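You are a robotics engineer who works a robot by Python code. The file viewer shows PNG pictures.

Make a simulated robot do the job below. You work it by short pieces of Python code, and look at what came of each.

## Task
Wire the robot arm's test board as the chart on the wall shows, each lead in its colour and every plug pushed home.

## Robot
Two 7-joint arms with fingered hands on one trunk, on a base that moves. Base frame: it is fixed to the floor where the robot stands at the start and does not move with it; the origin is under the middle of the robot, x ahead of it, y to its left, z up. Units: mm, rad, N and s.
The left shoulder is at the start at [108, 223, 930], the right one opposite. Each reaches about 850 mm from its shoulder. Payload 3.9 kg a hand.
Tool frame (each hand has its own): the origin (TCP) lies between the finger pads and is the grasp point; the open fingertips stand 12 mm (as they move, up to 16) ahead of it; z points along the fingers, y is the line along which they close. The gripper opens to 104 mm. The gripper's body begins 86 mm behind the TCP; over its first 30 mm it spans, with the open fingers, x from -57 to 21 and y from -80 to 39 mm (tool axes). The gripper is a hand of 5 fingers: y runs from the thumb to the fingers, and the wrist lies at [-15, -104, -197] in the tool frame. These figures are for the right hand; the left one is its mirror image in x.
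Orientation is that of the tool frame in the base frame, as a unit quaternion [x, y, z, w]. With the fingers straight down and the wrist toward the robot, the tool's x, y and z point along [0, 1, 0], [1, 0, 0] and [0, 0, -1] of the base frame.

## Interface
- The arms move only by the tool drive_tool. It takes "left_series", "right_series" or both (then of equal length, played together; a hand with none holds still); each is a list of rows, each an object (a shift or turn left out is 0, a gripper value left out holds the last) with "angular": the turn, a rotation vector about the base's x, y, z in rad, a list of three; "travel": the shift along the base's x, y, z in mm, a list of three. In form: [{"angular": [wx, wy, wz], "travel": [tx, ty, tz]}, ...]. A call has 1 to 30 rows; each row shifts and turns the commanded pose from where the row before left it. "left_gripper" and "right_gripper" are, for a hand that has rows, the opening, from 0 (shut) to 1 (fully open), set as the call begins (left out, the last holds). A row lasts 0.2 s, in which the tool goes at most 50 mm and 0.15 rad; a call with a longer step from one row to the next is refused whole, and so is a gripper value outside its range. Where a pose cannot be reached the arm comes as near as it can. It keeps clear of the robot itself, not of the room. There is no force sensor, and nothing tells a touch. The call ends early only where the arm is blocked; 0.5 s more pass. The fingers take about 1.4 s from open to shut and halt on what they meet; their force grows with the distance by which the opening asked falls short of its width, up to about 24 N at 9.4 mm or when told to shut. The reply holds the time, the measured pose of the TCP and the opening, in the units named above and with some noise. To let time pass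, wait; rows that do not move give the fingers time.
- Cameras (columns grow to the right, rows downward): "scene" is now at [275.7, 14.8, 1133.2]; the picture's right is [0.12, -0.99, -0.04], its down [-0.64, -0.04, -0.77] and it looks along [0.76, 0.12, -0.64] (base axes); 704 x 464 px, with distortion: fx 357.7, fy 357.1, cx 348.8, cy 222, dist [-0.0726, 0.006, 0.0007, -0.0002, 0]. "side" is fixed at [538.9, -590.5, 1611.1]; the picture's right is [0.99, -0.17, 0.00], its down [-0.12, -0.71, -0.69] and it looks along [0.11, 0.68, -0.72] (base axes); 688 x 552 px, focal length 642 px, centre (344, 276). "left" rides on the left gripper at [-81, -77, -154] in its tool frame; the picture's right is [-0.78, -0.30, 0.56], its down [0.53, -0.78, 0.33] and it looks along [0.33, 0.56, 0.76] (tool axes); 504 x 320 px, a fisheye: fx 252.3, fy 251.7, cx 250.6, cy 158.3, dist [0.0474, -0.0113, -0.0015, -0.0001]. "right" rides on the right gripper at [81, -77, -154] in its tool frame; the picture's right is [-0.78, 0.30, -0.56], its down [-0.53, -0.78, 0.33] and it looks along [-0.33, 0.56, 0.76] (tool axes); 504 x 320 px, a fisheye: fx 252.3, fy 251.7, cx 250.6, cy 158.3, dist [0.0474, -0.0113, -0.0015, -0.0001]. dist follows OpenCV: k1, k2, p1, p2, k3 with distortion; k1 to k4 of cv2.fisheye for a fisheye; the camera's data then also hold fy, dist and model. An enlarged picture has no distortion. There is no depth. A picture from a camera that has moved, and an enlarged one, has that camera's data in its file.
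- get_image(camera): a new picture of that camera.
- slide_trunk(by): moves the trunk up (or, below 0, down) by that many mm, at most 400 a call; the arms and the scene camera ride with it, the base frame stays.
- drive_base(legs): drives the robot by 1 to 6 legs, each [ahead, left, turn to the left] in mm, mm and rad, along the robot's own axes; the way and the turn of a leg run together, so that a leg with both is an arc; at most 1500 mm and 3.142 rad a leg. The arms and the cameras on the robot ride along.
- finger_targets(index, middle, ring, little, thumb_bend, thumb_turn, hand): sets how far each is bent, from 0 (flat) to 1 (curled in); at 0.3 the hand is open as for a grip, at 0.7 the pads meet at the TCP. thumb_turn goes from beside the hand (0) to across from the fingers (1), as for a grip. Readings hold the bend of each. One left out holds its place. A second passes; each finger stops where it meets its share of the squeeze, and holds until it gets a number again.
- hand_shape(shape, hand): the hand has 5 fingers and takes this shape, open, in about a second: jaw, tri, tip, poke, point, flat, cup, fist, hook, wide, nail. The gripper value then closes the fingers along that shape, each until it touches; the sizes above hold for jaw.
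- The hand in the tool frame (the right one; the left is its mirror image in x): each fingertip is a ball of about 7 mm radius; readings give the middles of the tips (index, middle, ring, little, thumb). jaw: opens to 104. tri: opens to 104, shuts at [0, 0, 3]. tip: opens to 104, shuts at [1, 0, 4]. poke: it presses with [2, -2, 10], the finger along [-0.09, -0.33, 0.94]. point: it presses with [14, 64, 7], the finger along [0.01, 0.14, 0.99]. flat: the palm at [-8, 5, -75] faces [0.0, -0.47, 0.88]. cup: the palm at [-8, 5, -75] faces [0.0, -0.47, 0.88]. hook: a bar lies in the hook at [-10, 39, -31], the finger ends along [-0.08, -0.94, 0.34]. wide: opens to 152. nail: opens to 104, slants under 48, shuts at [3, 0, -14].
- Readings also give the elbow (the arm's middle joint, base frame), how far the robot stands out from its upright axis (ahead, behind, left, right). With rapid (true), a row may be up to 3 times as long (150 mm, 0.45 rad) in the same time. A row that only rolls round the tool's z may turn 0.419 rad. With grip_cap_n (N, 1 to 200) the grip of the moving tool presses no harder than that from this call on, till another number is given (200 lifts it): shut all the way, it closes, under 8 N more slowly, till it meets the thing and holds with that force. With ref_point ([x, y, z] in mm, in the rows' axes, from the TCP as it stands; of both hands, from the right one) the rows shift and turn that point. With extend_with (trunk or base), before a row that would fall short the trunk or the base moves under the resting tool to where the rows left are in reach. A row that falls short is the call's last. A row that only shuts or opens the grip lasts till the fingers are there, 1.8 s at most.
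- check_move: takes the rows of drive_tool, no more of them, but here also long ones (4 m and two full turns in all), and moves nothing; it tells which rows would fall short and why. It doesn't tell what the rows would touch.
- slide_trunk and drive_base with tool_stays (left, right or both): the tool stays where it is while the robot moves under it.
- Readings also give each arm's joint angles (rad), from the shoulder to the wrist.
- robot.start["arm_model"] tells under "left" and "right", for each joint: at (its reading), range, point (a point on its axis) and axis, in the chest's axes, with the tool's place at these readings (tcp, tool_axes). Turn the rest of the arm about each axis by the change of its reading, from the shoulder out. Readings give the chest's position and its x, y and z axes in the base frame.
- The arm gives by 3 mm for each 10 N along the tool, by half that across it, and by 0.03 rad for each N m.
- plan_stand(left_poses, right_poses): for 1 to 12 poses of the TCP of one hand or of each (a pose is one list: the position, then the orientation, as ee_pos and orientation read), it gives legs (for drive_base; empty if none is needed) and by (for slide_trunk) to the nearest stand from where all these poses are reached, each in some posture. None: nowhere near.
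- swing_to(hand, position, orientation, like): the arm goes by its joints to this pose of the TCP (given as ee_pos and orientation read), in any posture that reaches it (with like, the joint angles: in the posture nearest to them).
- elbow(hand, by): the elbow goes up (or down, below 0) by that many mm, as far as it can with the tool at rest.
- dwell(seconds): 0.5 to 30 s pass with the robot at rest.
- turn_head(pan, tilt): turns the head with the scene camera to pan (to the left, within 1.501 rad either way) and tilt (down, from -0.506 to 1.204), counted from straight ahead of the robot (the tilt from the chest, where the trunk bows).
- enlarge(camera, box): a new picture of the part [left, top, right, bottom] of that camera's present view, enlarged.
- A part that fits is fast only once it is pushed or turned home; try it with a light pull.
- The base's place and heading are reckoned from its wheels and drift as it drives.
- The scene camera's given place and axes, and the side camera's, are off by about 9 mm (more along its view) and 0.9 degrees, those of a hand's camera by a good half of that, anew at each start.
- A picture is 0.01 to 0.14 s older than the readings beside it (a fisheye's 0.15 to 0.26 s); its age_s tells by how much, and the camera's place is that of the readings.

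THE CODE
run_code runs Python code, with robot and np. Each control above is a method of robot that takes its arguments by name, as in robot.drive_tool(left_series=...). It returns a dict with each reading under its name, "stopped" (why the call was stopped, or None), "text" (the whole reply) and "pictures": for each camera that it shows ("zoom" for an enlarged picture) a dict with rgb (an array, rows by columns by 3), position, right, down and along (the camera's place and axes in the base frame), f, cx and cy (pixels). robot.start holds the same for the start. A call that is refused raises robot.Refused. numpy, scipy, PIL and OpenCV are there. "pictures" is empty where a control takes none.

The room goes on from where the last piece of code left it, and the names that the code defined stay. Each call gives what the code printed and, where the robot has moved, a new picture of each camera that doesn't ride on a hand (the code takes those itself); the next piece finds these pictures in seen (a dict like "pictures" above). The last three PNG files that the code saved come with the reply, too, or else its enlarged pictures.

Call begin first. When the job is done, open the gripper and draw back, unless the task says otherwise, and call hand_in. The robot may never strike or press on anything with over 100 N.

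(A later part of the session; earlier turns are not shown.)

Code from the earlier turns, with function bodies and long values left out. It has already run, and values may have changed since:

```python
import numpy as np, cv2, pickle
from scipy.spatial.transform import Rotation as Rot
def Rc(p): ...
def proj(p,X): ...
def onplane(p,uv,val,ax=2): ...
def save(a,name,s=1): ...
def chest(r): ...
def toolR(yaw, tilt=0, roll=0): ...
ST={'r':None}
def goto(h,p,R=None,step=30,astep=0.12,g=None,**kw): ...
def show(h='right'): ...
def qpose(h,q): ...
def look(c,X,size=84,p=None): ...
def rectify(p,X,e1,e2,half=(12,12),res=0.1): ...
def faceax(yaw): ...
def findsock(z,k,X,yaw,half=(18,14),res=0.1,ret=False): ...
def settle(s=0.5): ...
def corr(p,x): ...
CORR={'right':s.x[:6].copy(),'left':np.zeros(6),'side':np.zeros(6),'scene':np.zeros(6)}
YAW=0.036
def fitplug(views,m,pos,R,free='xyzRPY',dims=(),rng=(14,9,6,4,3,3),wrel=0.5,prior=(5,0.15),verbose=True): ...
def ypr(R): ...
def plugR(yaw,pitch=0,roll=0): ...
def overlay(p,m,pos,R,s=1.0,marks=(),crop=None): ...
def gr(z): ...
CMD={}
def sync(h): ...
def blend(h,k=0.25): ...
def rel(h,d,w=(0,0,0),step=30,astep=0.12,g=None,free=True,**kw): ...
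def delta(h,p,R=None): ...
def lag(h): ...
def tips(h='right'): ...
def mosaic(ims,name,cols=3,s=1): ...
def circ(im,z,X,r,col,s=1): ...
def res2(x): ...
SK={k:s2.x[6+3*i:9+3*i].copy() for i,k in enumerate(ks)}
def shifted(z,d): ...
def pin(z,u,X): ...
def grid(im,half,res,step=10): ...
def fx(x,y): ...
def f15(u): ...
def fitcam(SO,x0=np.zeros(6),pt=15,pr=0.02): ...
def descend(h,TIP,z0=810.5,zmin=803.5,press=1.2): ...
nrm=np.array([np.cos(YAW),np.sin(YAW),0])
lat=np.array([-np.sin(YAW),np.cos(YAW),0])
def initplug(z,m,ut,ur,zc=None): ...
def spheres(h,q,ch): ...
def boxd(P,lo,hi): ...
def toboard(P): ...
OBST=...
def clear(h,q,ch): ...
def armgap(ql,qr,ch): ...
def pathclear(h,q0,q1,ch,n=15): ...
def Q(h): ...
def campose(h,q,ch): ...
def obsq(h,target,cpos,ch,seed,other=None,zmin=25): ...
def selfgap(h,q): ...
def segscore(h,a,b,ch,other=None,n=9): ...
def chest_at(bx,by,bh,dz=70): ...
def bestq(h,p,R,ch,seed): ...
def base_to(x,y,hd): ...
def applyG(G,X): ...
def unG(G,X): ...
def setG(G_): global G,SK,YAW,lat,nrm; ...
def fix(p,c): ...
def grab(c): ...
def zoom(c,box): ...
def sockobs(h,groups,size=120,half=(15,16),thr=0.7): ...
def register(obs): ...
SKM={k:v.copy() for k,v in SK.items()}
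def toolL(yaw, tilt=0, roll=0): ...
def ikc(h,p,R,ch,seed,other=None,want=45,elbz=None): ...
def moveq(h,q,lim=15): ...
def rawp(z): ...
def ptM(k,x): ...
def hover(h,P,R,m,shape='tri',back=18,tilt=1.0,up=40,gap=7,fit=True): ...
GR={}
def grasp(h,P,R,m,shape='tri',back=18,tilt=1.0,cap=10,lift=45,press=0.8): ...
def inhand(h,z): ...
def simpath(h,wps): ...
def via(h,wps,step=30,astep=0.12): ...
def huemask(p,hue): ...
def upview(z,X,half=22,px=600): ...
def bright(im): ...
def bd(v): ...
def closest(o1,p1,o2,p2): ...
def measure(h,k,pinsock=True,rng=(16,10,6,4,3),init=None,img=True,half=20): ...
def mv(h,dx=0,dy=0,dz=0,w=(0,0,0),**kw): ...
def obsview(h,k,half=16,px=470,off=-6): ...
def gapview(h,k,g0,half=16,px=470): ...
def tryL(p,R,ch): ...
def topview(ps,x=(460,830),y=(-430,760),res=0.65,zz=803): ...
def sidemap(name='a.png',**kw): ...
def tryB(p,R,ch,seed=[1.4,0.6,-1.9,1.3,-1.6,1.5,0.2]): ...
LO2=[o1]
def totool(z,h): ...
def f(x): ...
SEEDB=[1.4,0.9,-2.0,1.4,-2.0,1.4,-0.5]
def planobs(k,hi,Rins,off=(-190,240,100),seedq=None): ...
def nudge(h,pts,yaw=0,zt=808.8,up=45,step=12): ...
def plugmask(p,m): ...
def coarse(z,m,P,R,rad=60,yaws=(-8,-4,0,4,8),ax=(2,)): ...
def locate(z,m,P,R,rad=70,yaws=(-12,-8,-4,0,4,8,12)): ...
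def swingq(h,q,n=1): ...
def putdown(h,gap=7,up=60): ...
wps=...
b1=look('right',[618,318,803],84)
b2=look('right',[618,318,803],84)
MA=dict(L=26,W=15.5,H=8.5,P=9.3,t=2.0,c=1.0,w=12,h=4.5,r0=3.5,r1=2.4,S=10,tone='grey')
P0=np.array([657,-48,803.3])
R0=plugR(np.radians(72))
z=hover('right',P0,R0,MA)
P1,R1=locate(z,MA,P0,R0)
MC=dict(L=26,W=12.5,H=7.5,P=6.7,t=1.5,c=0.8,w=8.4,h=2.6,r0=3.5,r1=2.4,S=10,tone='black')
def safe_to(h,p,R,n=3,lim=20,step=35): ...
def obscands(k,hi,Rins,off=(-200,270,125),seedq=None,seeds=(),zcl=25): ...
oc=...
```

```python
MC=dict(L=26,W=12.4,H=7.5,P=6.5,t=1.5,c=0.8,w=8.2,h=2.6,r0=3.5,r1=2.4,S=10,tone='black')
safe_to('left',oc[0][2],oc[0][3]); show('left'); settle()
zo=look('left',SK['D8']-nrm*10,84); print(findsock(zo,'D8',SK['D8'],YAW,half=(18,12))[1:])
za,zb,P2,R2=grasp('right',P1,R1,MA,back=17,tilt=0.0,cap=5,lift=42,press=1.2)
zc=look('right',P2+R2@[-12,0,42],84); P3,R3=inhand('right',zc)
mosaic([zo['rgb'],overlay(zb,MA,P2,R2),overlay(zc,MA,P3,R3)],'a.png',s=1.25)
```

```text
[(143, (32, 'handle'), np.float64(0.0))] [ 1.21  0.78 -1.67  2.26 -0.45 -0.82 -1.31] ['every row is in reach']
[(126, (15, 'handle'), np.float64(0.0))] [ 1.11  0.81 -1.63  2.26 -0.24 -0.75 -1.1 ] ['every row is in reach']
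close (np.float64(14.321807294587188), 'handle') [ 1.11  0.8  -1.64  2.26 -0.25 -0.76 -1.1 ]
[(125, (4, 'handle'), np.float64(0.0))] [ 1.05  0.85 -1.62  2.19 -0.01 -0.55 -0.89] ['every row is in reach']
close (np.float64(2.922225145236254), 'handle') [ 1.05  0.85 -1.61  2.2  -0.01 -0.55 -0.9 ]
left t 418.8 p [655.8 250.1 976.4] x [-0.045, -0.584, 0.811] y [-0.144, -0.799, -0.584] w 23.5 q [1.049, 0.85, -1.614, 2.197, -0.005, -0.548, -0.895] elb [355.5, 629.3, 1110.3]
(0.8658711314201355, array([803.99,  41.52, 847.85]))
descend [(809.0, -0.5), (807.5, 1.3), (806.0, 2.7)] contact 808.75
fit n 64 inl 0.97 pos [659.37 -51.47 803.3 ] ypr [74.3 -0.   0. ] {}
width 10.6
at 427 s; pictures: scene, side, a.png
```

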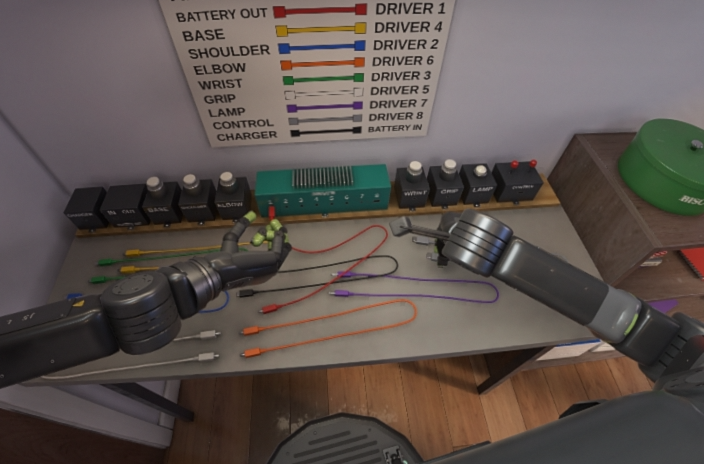

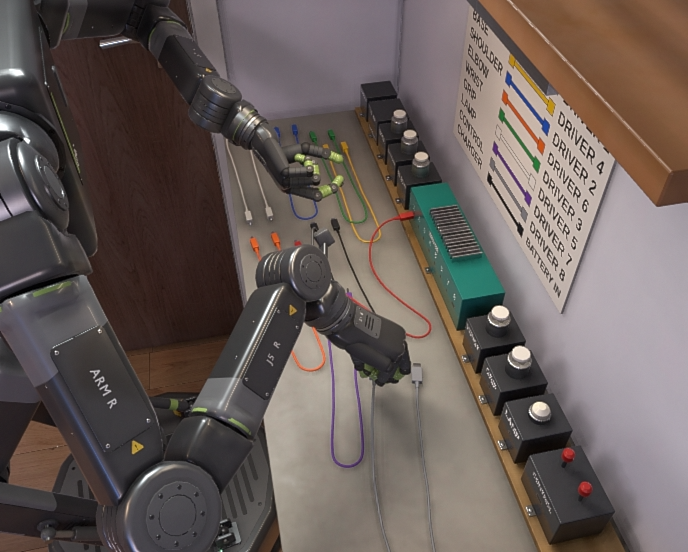

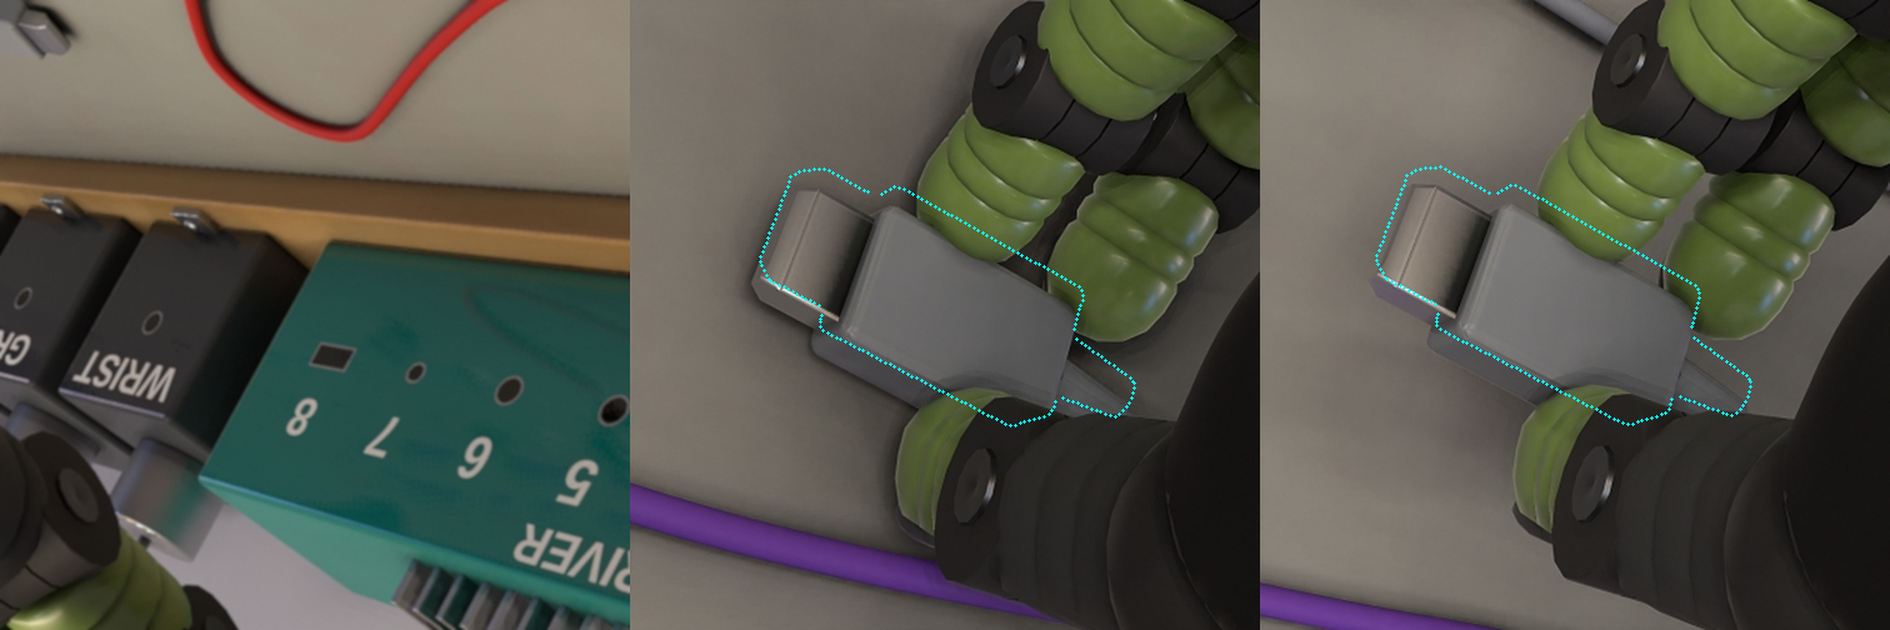

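```python
P2,R2=locate(zb,MA,P1,R1,rad=40,yaws=(-4,-2,0,2,4))
GR['right']=dict(m=MA,p=Rc(zb).T@(P2-zb['position']),R=Rc(zb).T@R2)
P3,R3=inhand('right',zc)
def aim(h,k,stand,roll=0,pitch=0):
    # tool pose that puts the held plug's tip stand mm before the socket, on its axis
    g=GR[h]; zt=corr(totool({},h),CORR[h]); Rt=Rc(zt)@g['R']; pt=zt['position']+Rc(zt)@g['p']
    R=plugR(YAW,pitch,roll)@Rt.T; return SK[k]-nrm*(stand+g['m']['P'])-R@pt,R
p,R=aim('right','D8',14); print(p,ypr(R@np.diag([1,-1,-1])))
wps=[([700,10,875],toolR(np.radians(45),0.0)),(p-nrm*25,R),(p,R)]
im1=overlay(zc,MA,P3,R3)
if simpath('right',wps):
    via('right',wps); settle(); show()
    z=look('right',CMD['right'][0]+nrm*8+[0,0,-6],84); P,R=inhand('right',z); zo=look('left',SK['D8']-nrm*14,84)
    u,sc_,Ps=findsock(zo,'D8',SK['D8'],YAW,half=(16,10)); zp=pin(zo,u,SK['D8']); GR['su']=(u-[zo['cx'],zo['cy']])/zo['f']; print(sc_)
    v=upview(zp,SK['D8']-nrm*14,25,630); v['rgb']=bright(v['rgb'])
    mosaic([cv2.resize(im1,None,fx=1.25,fy=1.25),overlay(dict(z,rgb=bright(z['rgb'])),MA,P,R,1.25),overlay(v,MA,P,R,marks=[SK['D8']])],'a.png')
```

```text
fit n 104 inl 0.83 pos [656.79 -50.74 803.3 ] ypr [73.96 -0.    0.  ] {}
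[762.68  38.26 853.91] [-1.55  0.13  0.06]
[(80, (81, 'table'), np.float64(0.0)), (40, (57, 'boxes'), np.float64(0.1)), (42, (32, 'back'), np.float64(0.0))] [ 0.66 -0.32  0.05  1.17 -0.96 -1.95  1.65] ['every row is in reach']
right t 433.0 p [763.3  40.1 854. ] x [1.0, -0.03, 0.002] y [-0.03, -1.0, 0.004] w 7.2 q [1.424, 0.293, -1.904, 1.19, 1.304, -1.759, 2.742] elb [605.8, -95.0, 1173.9]
0.8753921389579773
at 433 s; pictures: scene, side, a.png
```

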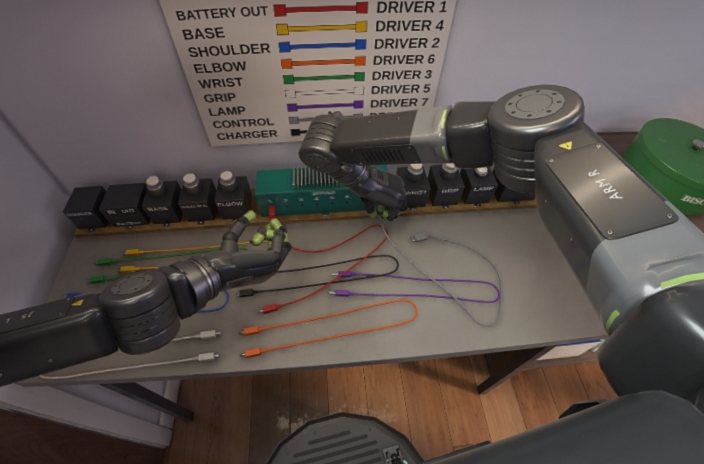

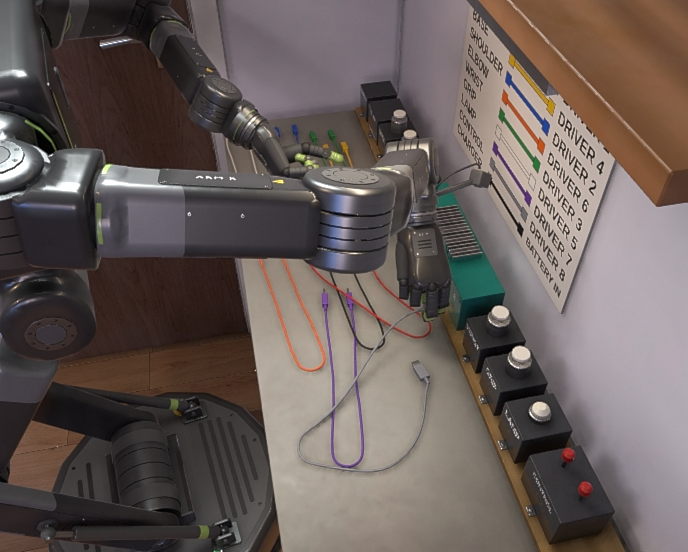

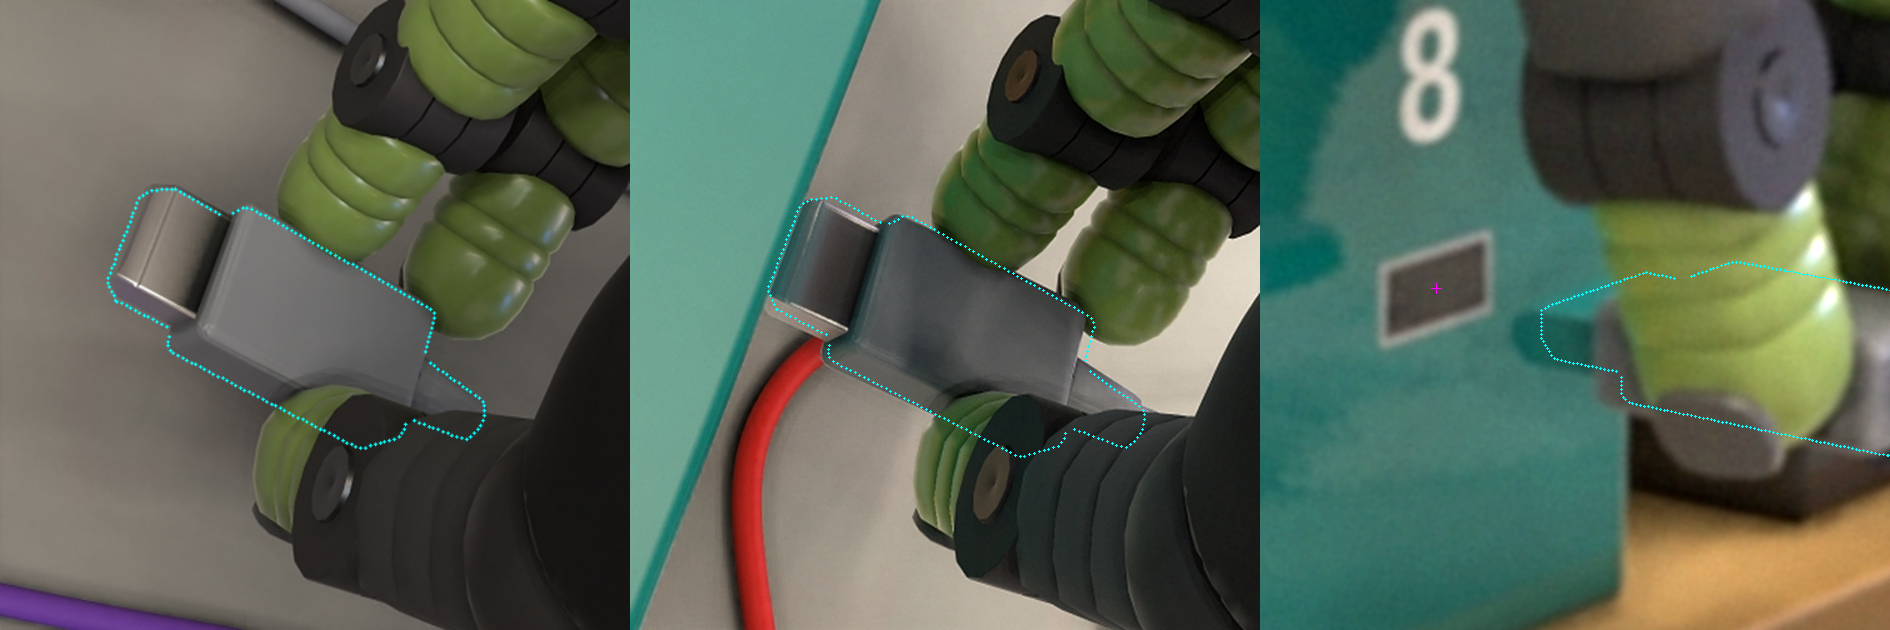

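```python
lib11='''
ZTOP={k:(886.0 if k[0]=='D' else 876.0) for k in SKM}
def edgereg(z,k):
    # shift of the camera along the face normal that puts the box's top front edge where it is seen
    o=np.array(z['position']); behind=(o-SK[k])@nrm>3
    if not behind: return None
    ze=ZTOP[k]-1.1; E=SK[k].copy(); E[2]=ze; P=CMD['right' if z['cam']=='right' else 'left'][0]
    yc=((o+(P-o)*(o[2]-ze)/(o[2]-P[2]))-E)@lat
    im=rectify(z,E+lat*yc,nrm,lat,(6,13),0.1); hsv=cv2.cvtColor(cv2.GaussianBlur(im,(0,0),1),cv2.COLOR_RGB2HSV).astype(int); ok=im.sum(2)>0
    L=cv2.cvtColor(im,cv2.COLOR_RGB2LAB).astype(float); L[...,1:]*=2
    xs=[]
    for j in range(5,im.shape[0]-5,6):
        if not ok[j].all() or abs(yc+(j*0.1-13))>(200 if k[0]=='D' else 28): continue
        row=L[j-2:j+3].mean(0); g=np.linalg.norm(row[3:]-row[:-3],axis=1); i=g.argmax()
        if g[i]>10: xs.append((i+1.5)*0.1-6)
    if len(xs)<6: return None
    xs=np.array(xs); c=xs[np.argmax([(abs(xs-x)<0.3).sum() for x in xs])]; inl=xs[abs(xs-c)<0.35]
    return (-float(np.mean(inl)),len(inl),len(xs))
def fuse(zo,Po,z,Pz,reg):
    rows_=[];rhs=[]
    for o,P,sg in((zo['position'],Po,(0.25,0.25)),(z['position'],Pz,(0.4 if reg else 1.0,1.0))):
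        d=(P-o)/np.linalg.norm(P-o); a=np.cross(lat,d); a/=np.linalg.norm(a); b=np.cross(d,a)
        for v,s_ in zip((a,b),sg): rows_.append(v/s_); rhs.append(v@P/s_)
    return np.linalg.lstsq(np.array(rows_),np.array(rhs),rcond=None)[0]
def measure(h,k,rng=(16,10,6,4,3),kp=None,img=True,half=18,fresh=True,own='xyPY',docoarse=False,name='a.png'):
    ho='left' if h=='right' else 'right'; m=GR[h]['m']
    if fresh:
        settle(); z=look(h,CMD[h][0]+nrm*10+[0,0,-6],84); P,R=inhand(h,z); zo=look(ho,(P+SK[k])/2,84)
        zp=pin(zo,GR['su']*zo['f']+[zo['cx'],zo['cy']],SK[k]) if GR.get('sk')==k else zo
        u,sc_,Ps=findsock(zp,k,SK[k],YAW,half=(12,7) if GR.get('sk')==k else (16,12),res=0.1)
        if sc_>0.55: GR['su']=(u-[zo['cx'],zo['cy']])/zo['f']; GR['sk']=k
        zp=pin(zo,GR['su']*zo['f']+[zo['cx'],zo['cy']],SK[k]); er=edgereg(z,k)
        if er is not None and er[1]>=6 and abs(er[0])<4: z=shifted(z,nrm*er[0])
        else: er=None
        GR['last']=(z,zp,sc_,er)
    z,zp,sc_,er=GR['last']; P,R=inhand(h,z); mid=(P+SK[k])/2
    if docoarse: P,R=coarse(z,m,P,R,rad=30,yaws=(-3,0,3))
    P,R,_=fitplug([z],m,P,R,free=own,rng=(7,5,3,3),verbose=False,prior=(2,0.04))
    Po=P.copy()
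    if kp is not None:
        off=R@np.array(kp[1]); Po=onplane(GR['v'],kp[0],(P+off)[1],1)-off; rng=(3,2)
    elif m.get('hue') is not None or m.get('tone')=='white': Po,_=coarse(zp,m,Po,R,rad=25,yaws=(0,),ax=(1,))
    if kp is None or len(kp)<3: Po,_,_=fitplug([zp],m,Po,R,free='xz',rng=rng,verbose=False,wpin=0.6)
    X=fuse(zp,Po,z,P,er is not None)
    zs_=pin(z,proj(z,P),X); GR[h].update(p=Rc(z).T@(X-zs_['position']),R=Rc(z).T@R,P=X,Rw=R)
    e=bd(X+R@[m['P'],0,0]-SK[k]); a=ypr(R)-[np.degrees(YAW),0,0]
    print('sock %.2f'%sc_,'tip',e,'ypr',a.round(1),'own shift',bd(zs_['position']-z['position']).round(1),'edge',er and (round(er[0],1),er[1],er[2]),'w',ST['r'][h+'_width'],'lag',bd(lag(h)).round(1),'depth',GR[h]['p'][2].round(1))
    v=upview(zp,mid,max(half,np.linalg.norm(P-SK[k])*0.75),630); v['rgb']=bright(v['rgb']); GR['v']=v
    tip=X+R@[m['P'],0,0]; GR['ims']=[overlay(dict(zs_,rgb=bright(z['rgb'])),m,X,R,1.25),overlay(v,m,X,R,marks=[SK[k],tip-nrm*e[0]])]
    if img: mosaic(GR['ims']+([v['rgb']] if m.get('hue') is None else []),name)
    return e,a
'''
open('/workdir/lib11.py','w').write(lib11); exec(lib11)
er=edgereg(z,'D8'); print(er)
GR['sk']='D8'; GR['last']=(shifted(z,nrm*er[0]),zp,sc_,er); GR['v']=v
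e,a=measure('right','D8',fresh=False,kp=((1597-1260,360),(0,7.2,0)))
```

```text
(1.2128571428571426, 35, 42)
sock 0.88 tip [-13.92   2.32  -0.13] ypr [ 1.6 -1.4 -0.3] own shift [ 0.   0.9 -0.4] edge (1.2, 35, 42) w 7.2 lag [ 0.5  1.3 -0. ] depth 189.2
at 433 s; pictures: a.png
```

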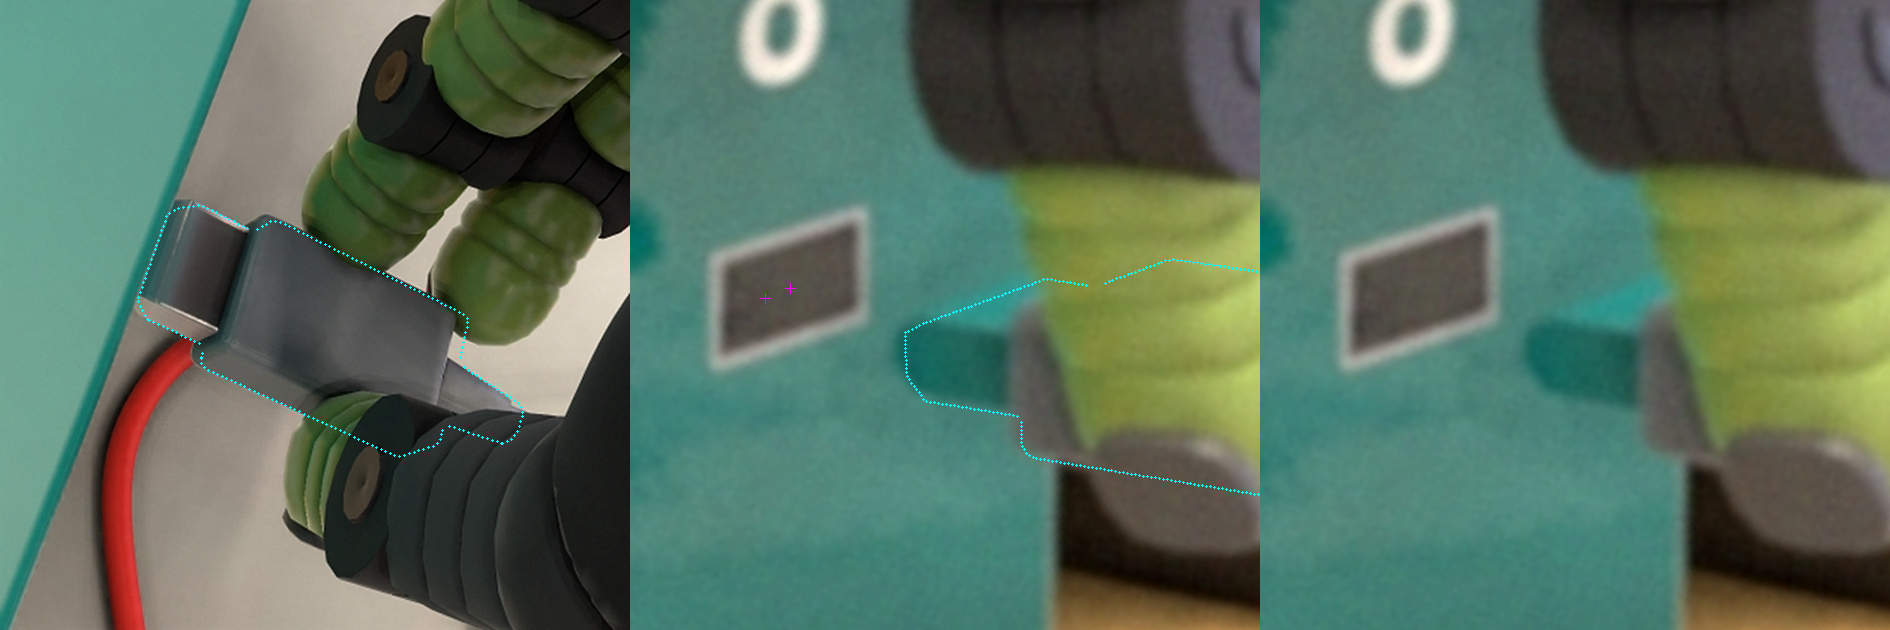

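```python
def correct(h,e,a,stand,roll=None,gain=1.0,**kw):
    g=GR[h]; m=g['m']; tip=g['P']+g['Rw']@[m['P'],0,0]
    w=gain*(np.radians(-a[0])*np.array([0,0,1.])+np.radians(a[1])*lat)
    if roll is not None: w=w+gain*np.radians(roll-a[2])*nrm
    arm=CMD[h][0]-tip; d=Rot.from_rotvec(w).apply(arm)-arm
    return rel(h,d+nrm*(-e[0]-stand)-lat*e[1]-np.array([0,0,e[2]]),w,step=8,free=False,**kw)
correct('right',e+[0.7,0,0],a*[1,0,0],3.0)
e,a=measure('right','D8',own='xy',docoarse=False)
```

```text
sock 0.48 tip [-3.18 -0.89 -0.79] ypr [-0.  -1.5 -0.2] own shift [ 0.   0.4 -0.2] edge (0.8, 42, 42) w 7.2 lag [ 0.2 -1.4 -0.3] depth 189.2
at 434 s; pictures: scene, side, a.png
```

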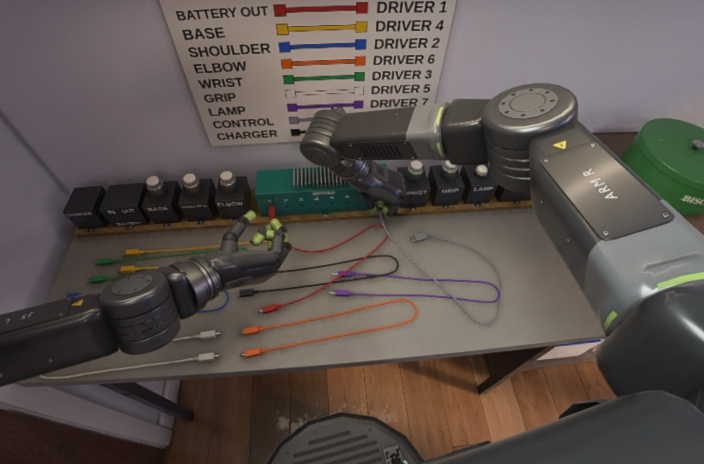

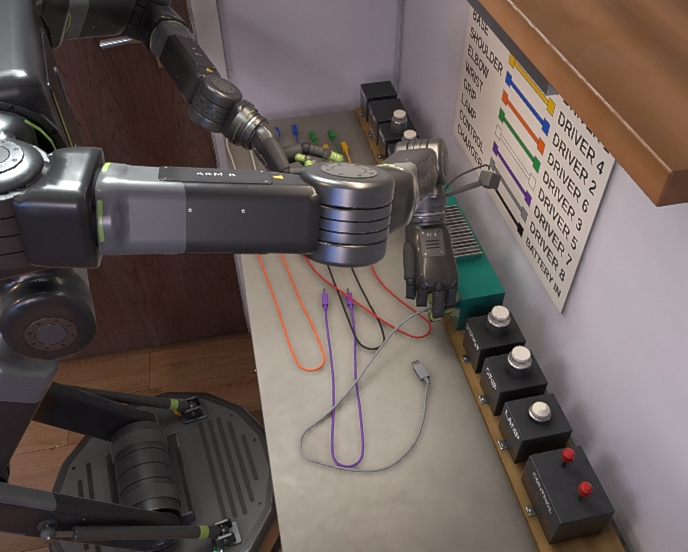

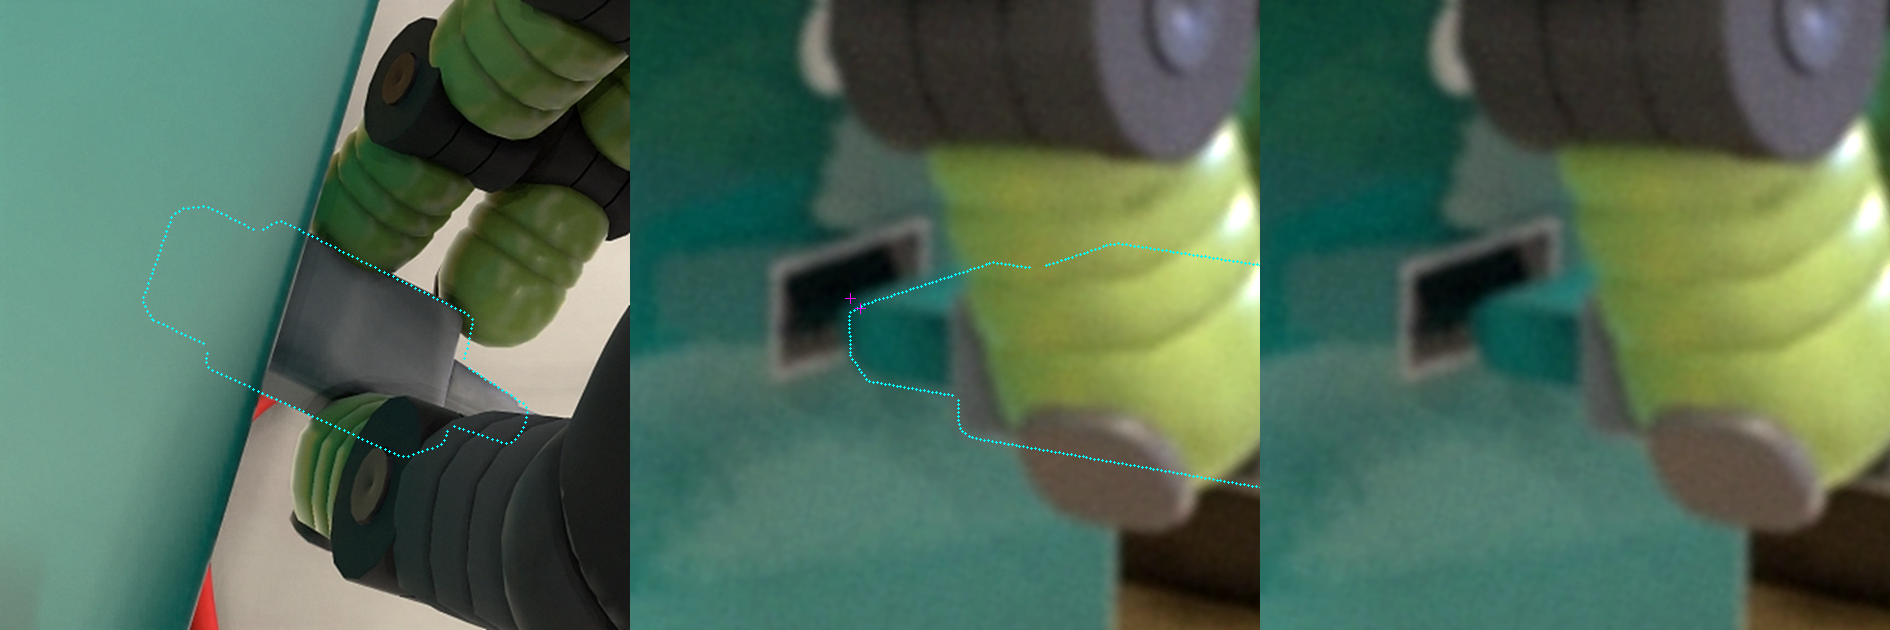

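```python
def peek(h,k,half=16,px=470,off=-5):
    ho='left' if h=='right' else 'right'; settle(); zo=look(ho,SK[k]+nrm*off,84); zp=pin(zo,GR['su']*zo['f']+[zo['cx'],zo['cy']],SK[k])
    v=upview(zp,SK[k]+nrm*off,half,px); v['rgb']=bright(v['rgb']); GR['pv']=v
    print('  lag',bd(lag(h)).round(1),'w',ST['r'][h+'_width'])
    im=overlay(v,None,0,0,marks=[SK[k]]); m=GR[h]['m']; sg=1 if h=='right' else -1; Rw=GR[h]['Rw']
    for g in range(0,13,2):
        a=proj(v,SK[k]+Rw@[-0.3,sg*(m['W']/2-0.3),-m['H']/2]-nrm*g); b=a+[0,22 if g%4==0 else 12]
        cv2.line(im,tuple(a.round().astype(int)),tuple(b.round().astype(int)),(255,255,0),1)
    return im
ims=[]
mv('right',1.5,0.9,0.8); ims.append(peek('right','D8'))
mv('right',2.5); ims.append(peek('right','D8'))
mv('right',2.0); ims.append(peek('right','D8'))
mosaic(ims,'a.png',cols=4,s=1.2)
```

```text
lag [ 0.1 -1.1 -1.3] w 7.2
  lag [ 0.2 -0.8 -0. ] w 7.2
  lag [-1.3  0.2 -1.3] w 9.9
at 438 s; pictures: scene, side, a.png
```

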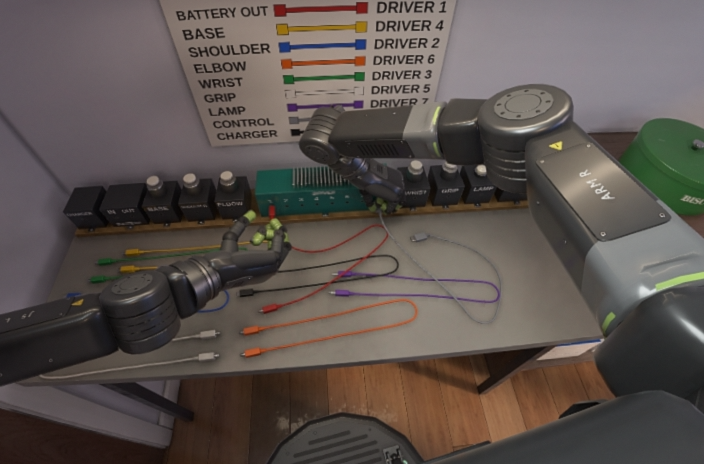

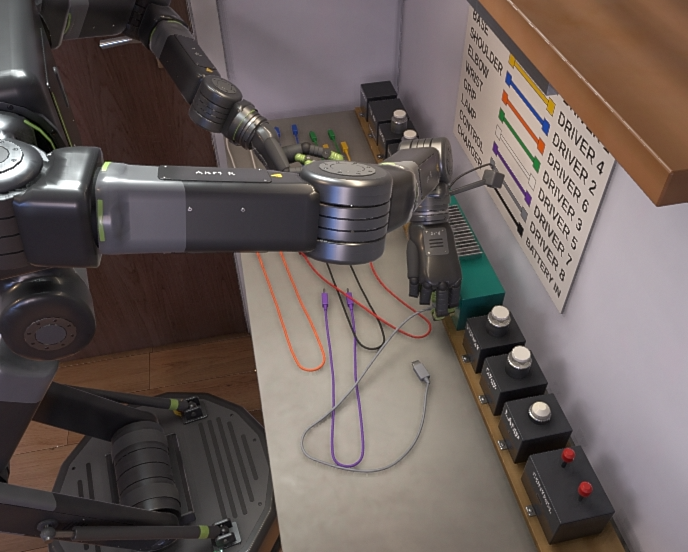

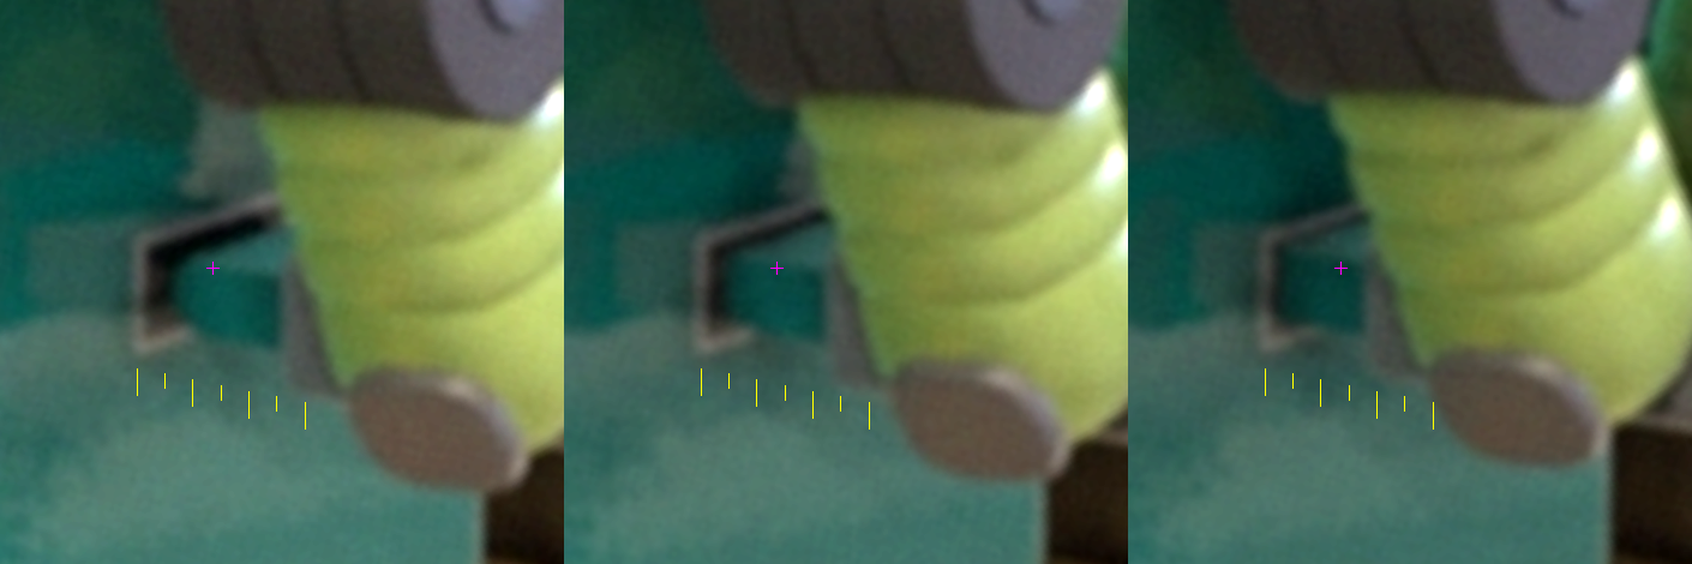

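```python
ims=[]
mv('right',3,g=0.0,grip_cap_n=16); ims.append(peek('right','D8'))
for d in (3,2.5,2):
    if bd(lag('right'))[0]<-5: break
    mv('right',d); ims.append(peek('right','D8'))
mosaic(ims,'a.png',cols=4)
```

```text
lag [-1.2  0.1 -1. ] w 9.0
  lag [-3.  -0.1  0.7] w 8.2
  lag [-4.4 -2.  -0. ] w 8.9
  lag [-2.6  0.2  1. ] w 9.1
at 442 s; pictures: scene, side, a.png
```

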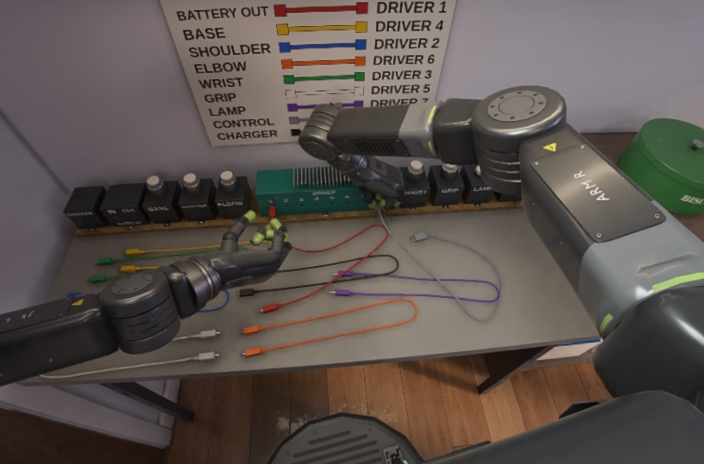

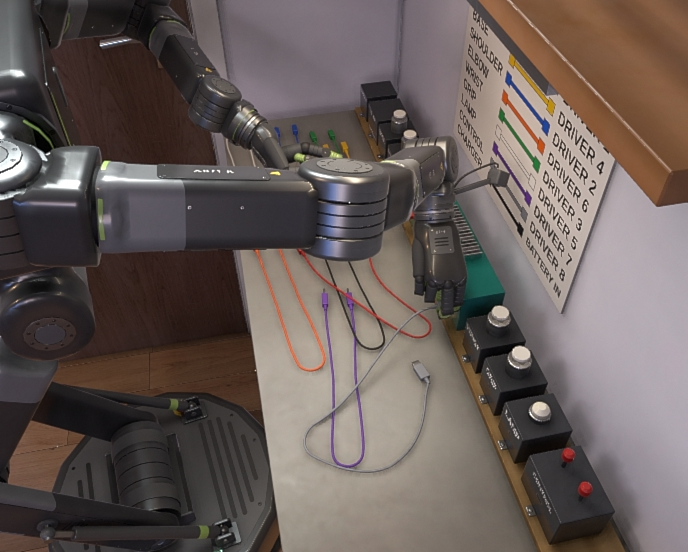

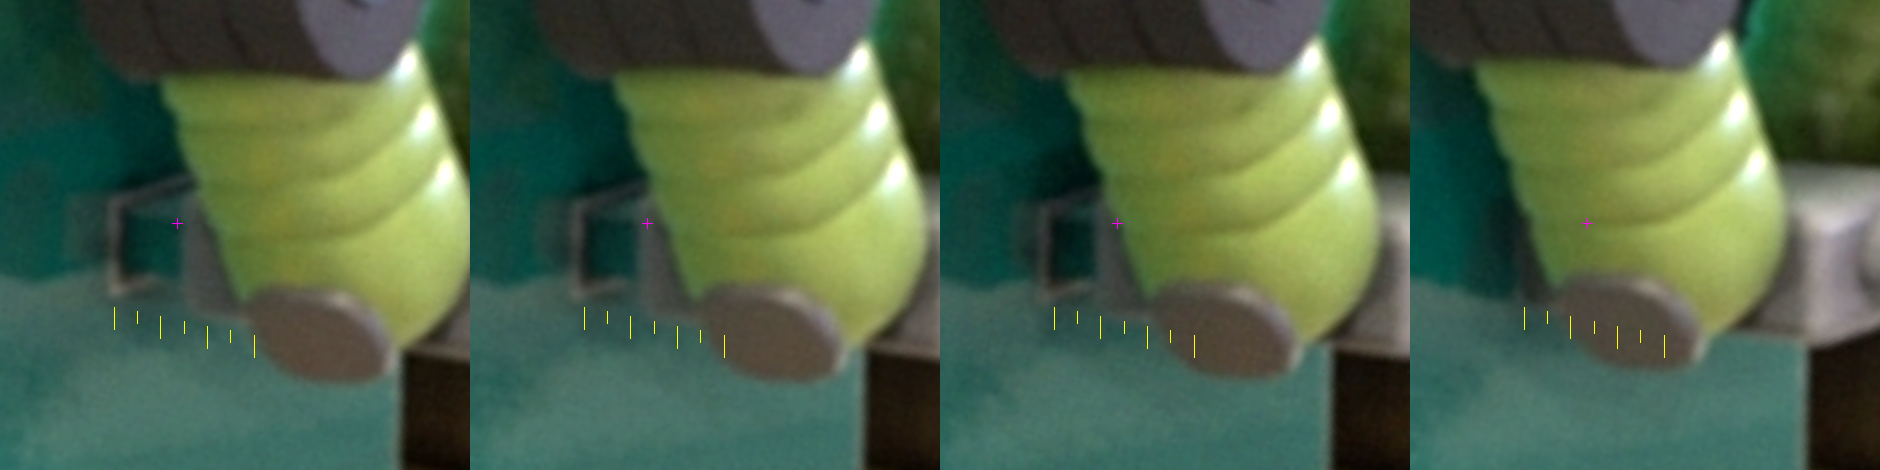

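```python
def finish(h,k,press=1.5,gap=6,back=45):
    m=GR[h]['m']; ims=[]
    mv(h,press); ims.append(peek(h,k)); l=np.clip(bd(lag(h))[0],-6,-3)
    mv(h,l-2.0); ims.append(peek(h,k)); mv(h,2.0)
    rel(h,[0,0,0],g=(m['W']+gap)/104,grip_cap_n=6); settle()
    up=-CMD[h][1][:,2]; rel(h,up*14-nrm*1.5,step=5,free=False); rel(h,up*24-nrm*6,step=10); rel(h,-nrm*back+[0,0,25])
    ims.append(peek(h,k)); zs_=look('side',SK[k],115); ims.append(bright(upview(zs_,SK[k]-nrm*8,22,470)['rgb']))
    mosaic(ims,'a.png',cols=4)
finish('right','D8')
```

```text
lag [-4.5  0.4  0.3] w 9.3
  lag [ 0.6  1.1 -0.4] w 8.8
  lag [-0.2 -0.3 -0.9] w 22.1
at 450 s; pictures: scene, side, a.png
```

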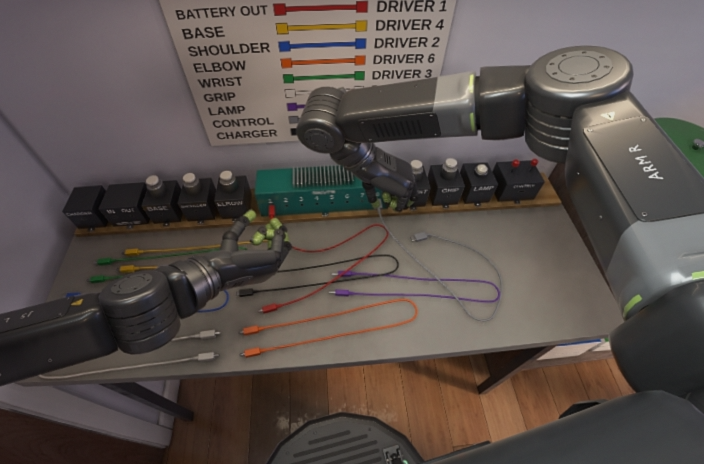

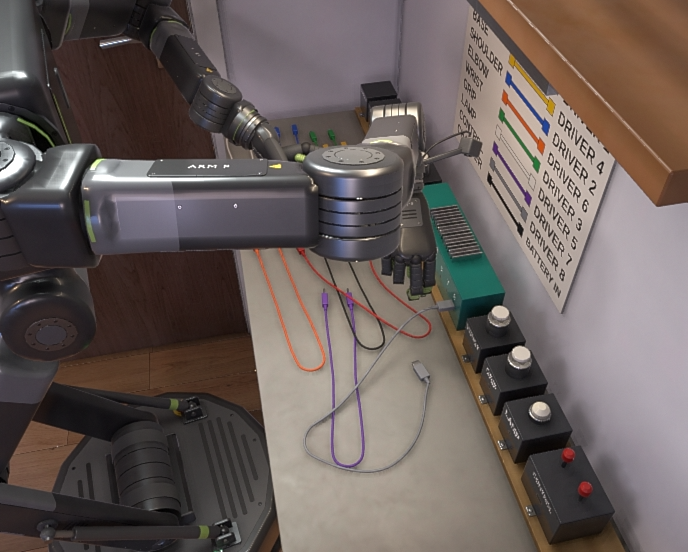

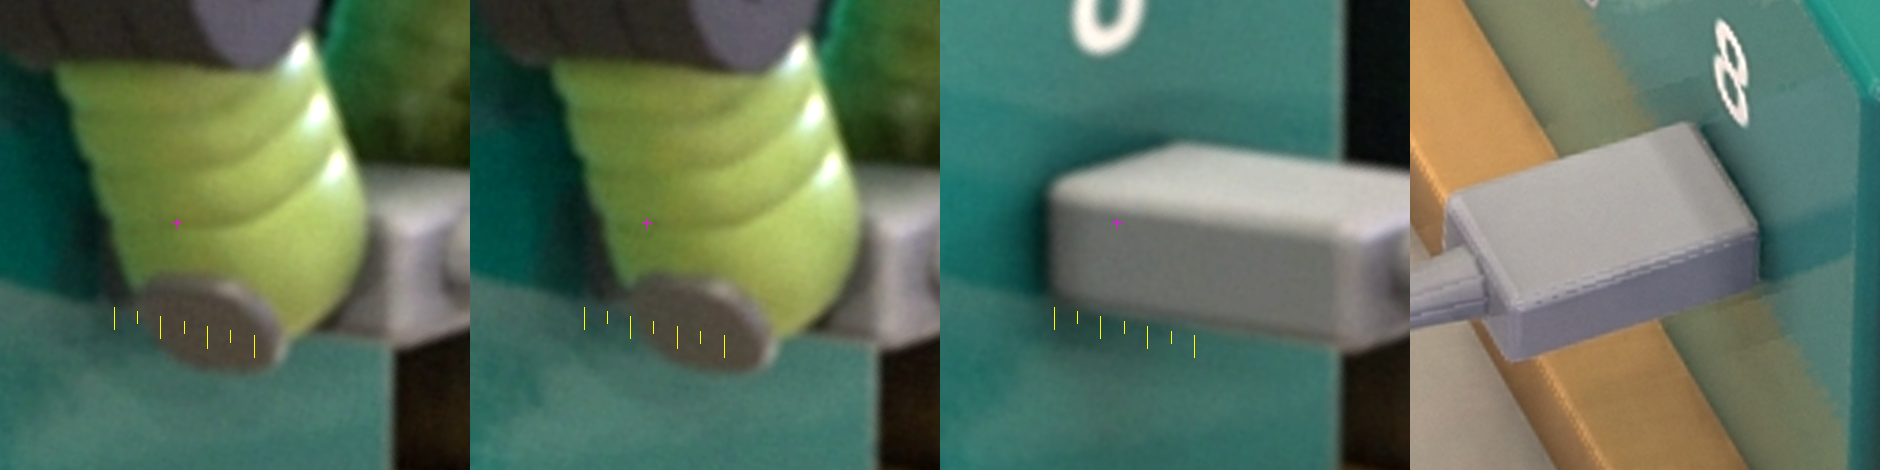

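```python
wps=[([700,-150,890],toolR(np.radians(60),0.3))]
if simpath('right',wps): via('right',wps)
settle(); ims=[]
for k in ['LA','CO']:
    z=look('right',SK[k]+[0,0,10],130); u,sc_,Ps=findsock(z,k,SK[k],YAW); print(k,sc_,bd(Ps-SK[k])); z=pin(z,u,SK[k])
    ims.append(grid(rectify(z,SK[k],*faceax(YAW),(50,45),0.2),(50,45),0.2))
for k,z,u in [o for o in LO2[1] if o[0] in('EL',)]+[o for o in LO2[2] if o[0] in('OUT',)]:
    ims.append(grid(rectify(pin(z,u,SK[k]),SK[k],*faceax(YAW),(40,45),0.2),(40,45),0.2))
mosaic(ims,'b.png',cols=4)
P0=np.array([718,-30,803.3]);R0=plugR(np.radians(108))
goto('right',[715,-50,870],toolR(np.radians(100),0.02)); z=hover('right',P0,R0,MA); P1,R1=locate(z,MA,P0,R0); save(overlay(z,MA,P1,R1),'a.png')
oc=obscands('CO','right',toolR(YAW,0.02),off=(-220,330,125),seeds=[[0.85,0.1,-1.27,1.25,-0.4,-0.42,0.0]])
```

```text
[(104, (95, 'back'), np.float64(0.0))] [ 1.73  1.36 -2.31  2.14  0.43 -0.95  2.12] ['every row is in reach']
LA 0.8919801115989685 [ 0.    2.22 -0.03]
CO 0.18734775483608246 [-0.   -7.24  0.07]
fit n 97 inl 0.98 pos [727.3  -37.57 803.3 ] ypr [103.24  -0.     0.  ] {}
  [ 0.83 -0.07 -1.21  1.29  0.52 -0.36 -0.28] 0.0 cam [-220.  330.  125.] [ 20. -13.] gap 70.0 tcp [755. -42. 940.] rot 1.52
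  [ 0.99 -0.03 -1.43  1.29  0.22 -0.27  0.29] 0.0 cam [-220.  330.  125.] [ 21. -12.] gap 70.0 tcp [755. -42. 940.] rot 1.54
  ins q [ 1.44  1.02 -1.97  1.39  1.03 -1.43  2.32] 0.0
at 457 s; pictures: scene, side, b.png, a.png
```

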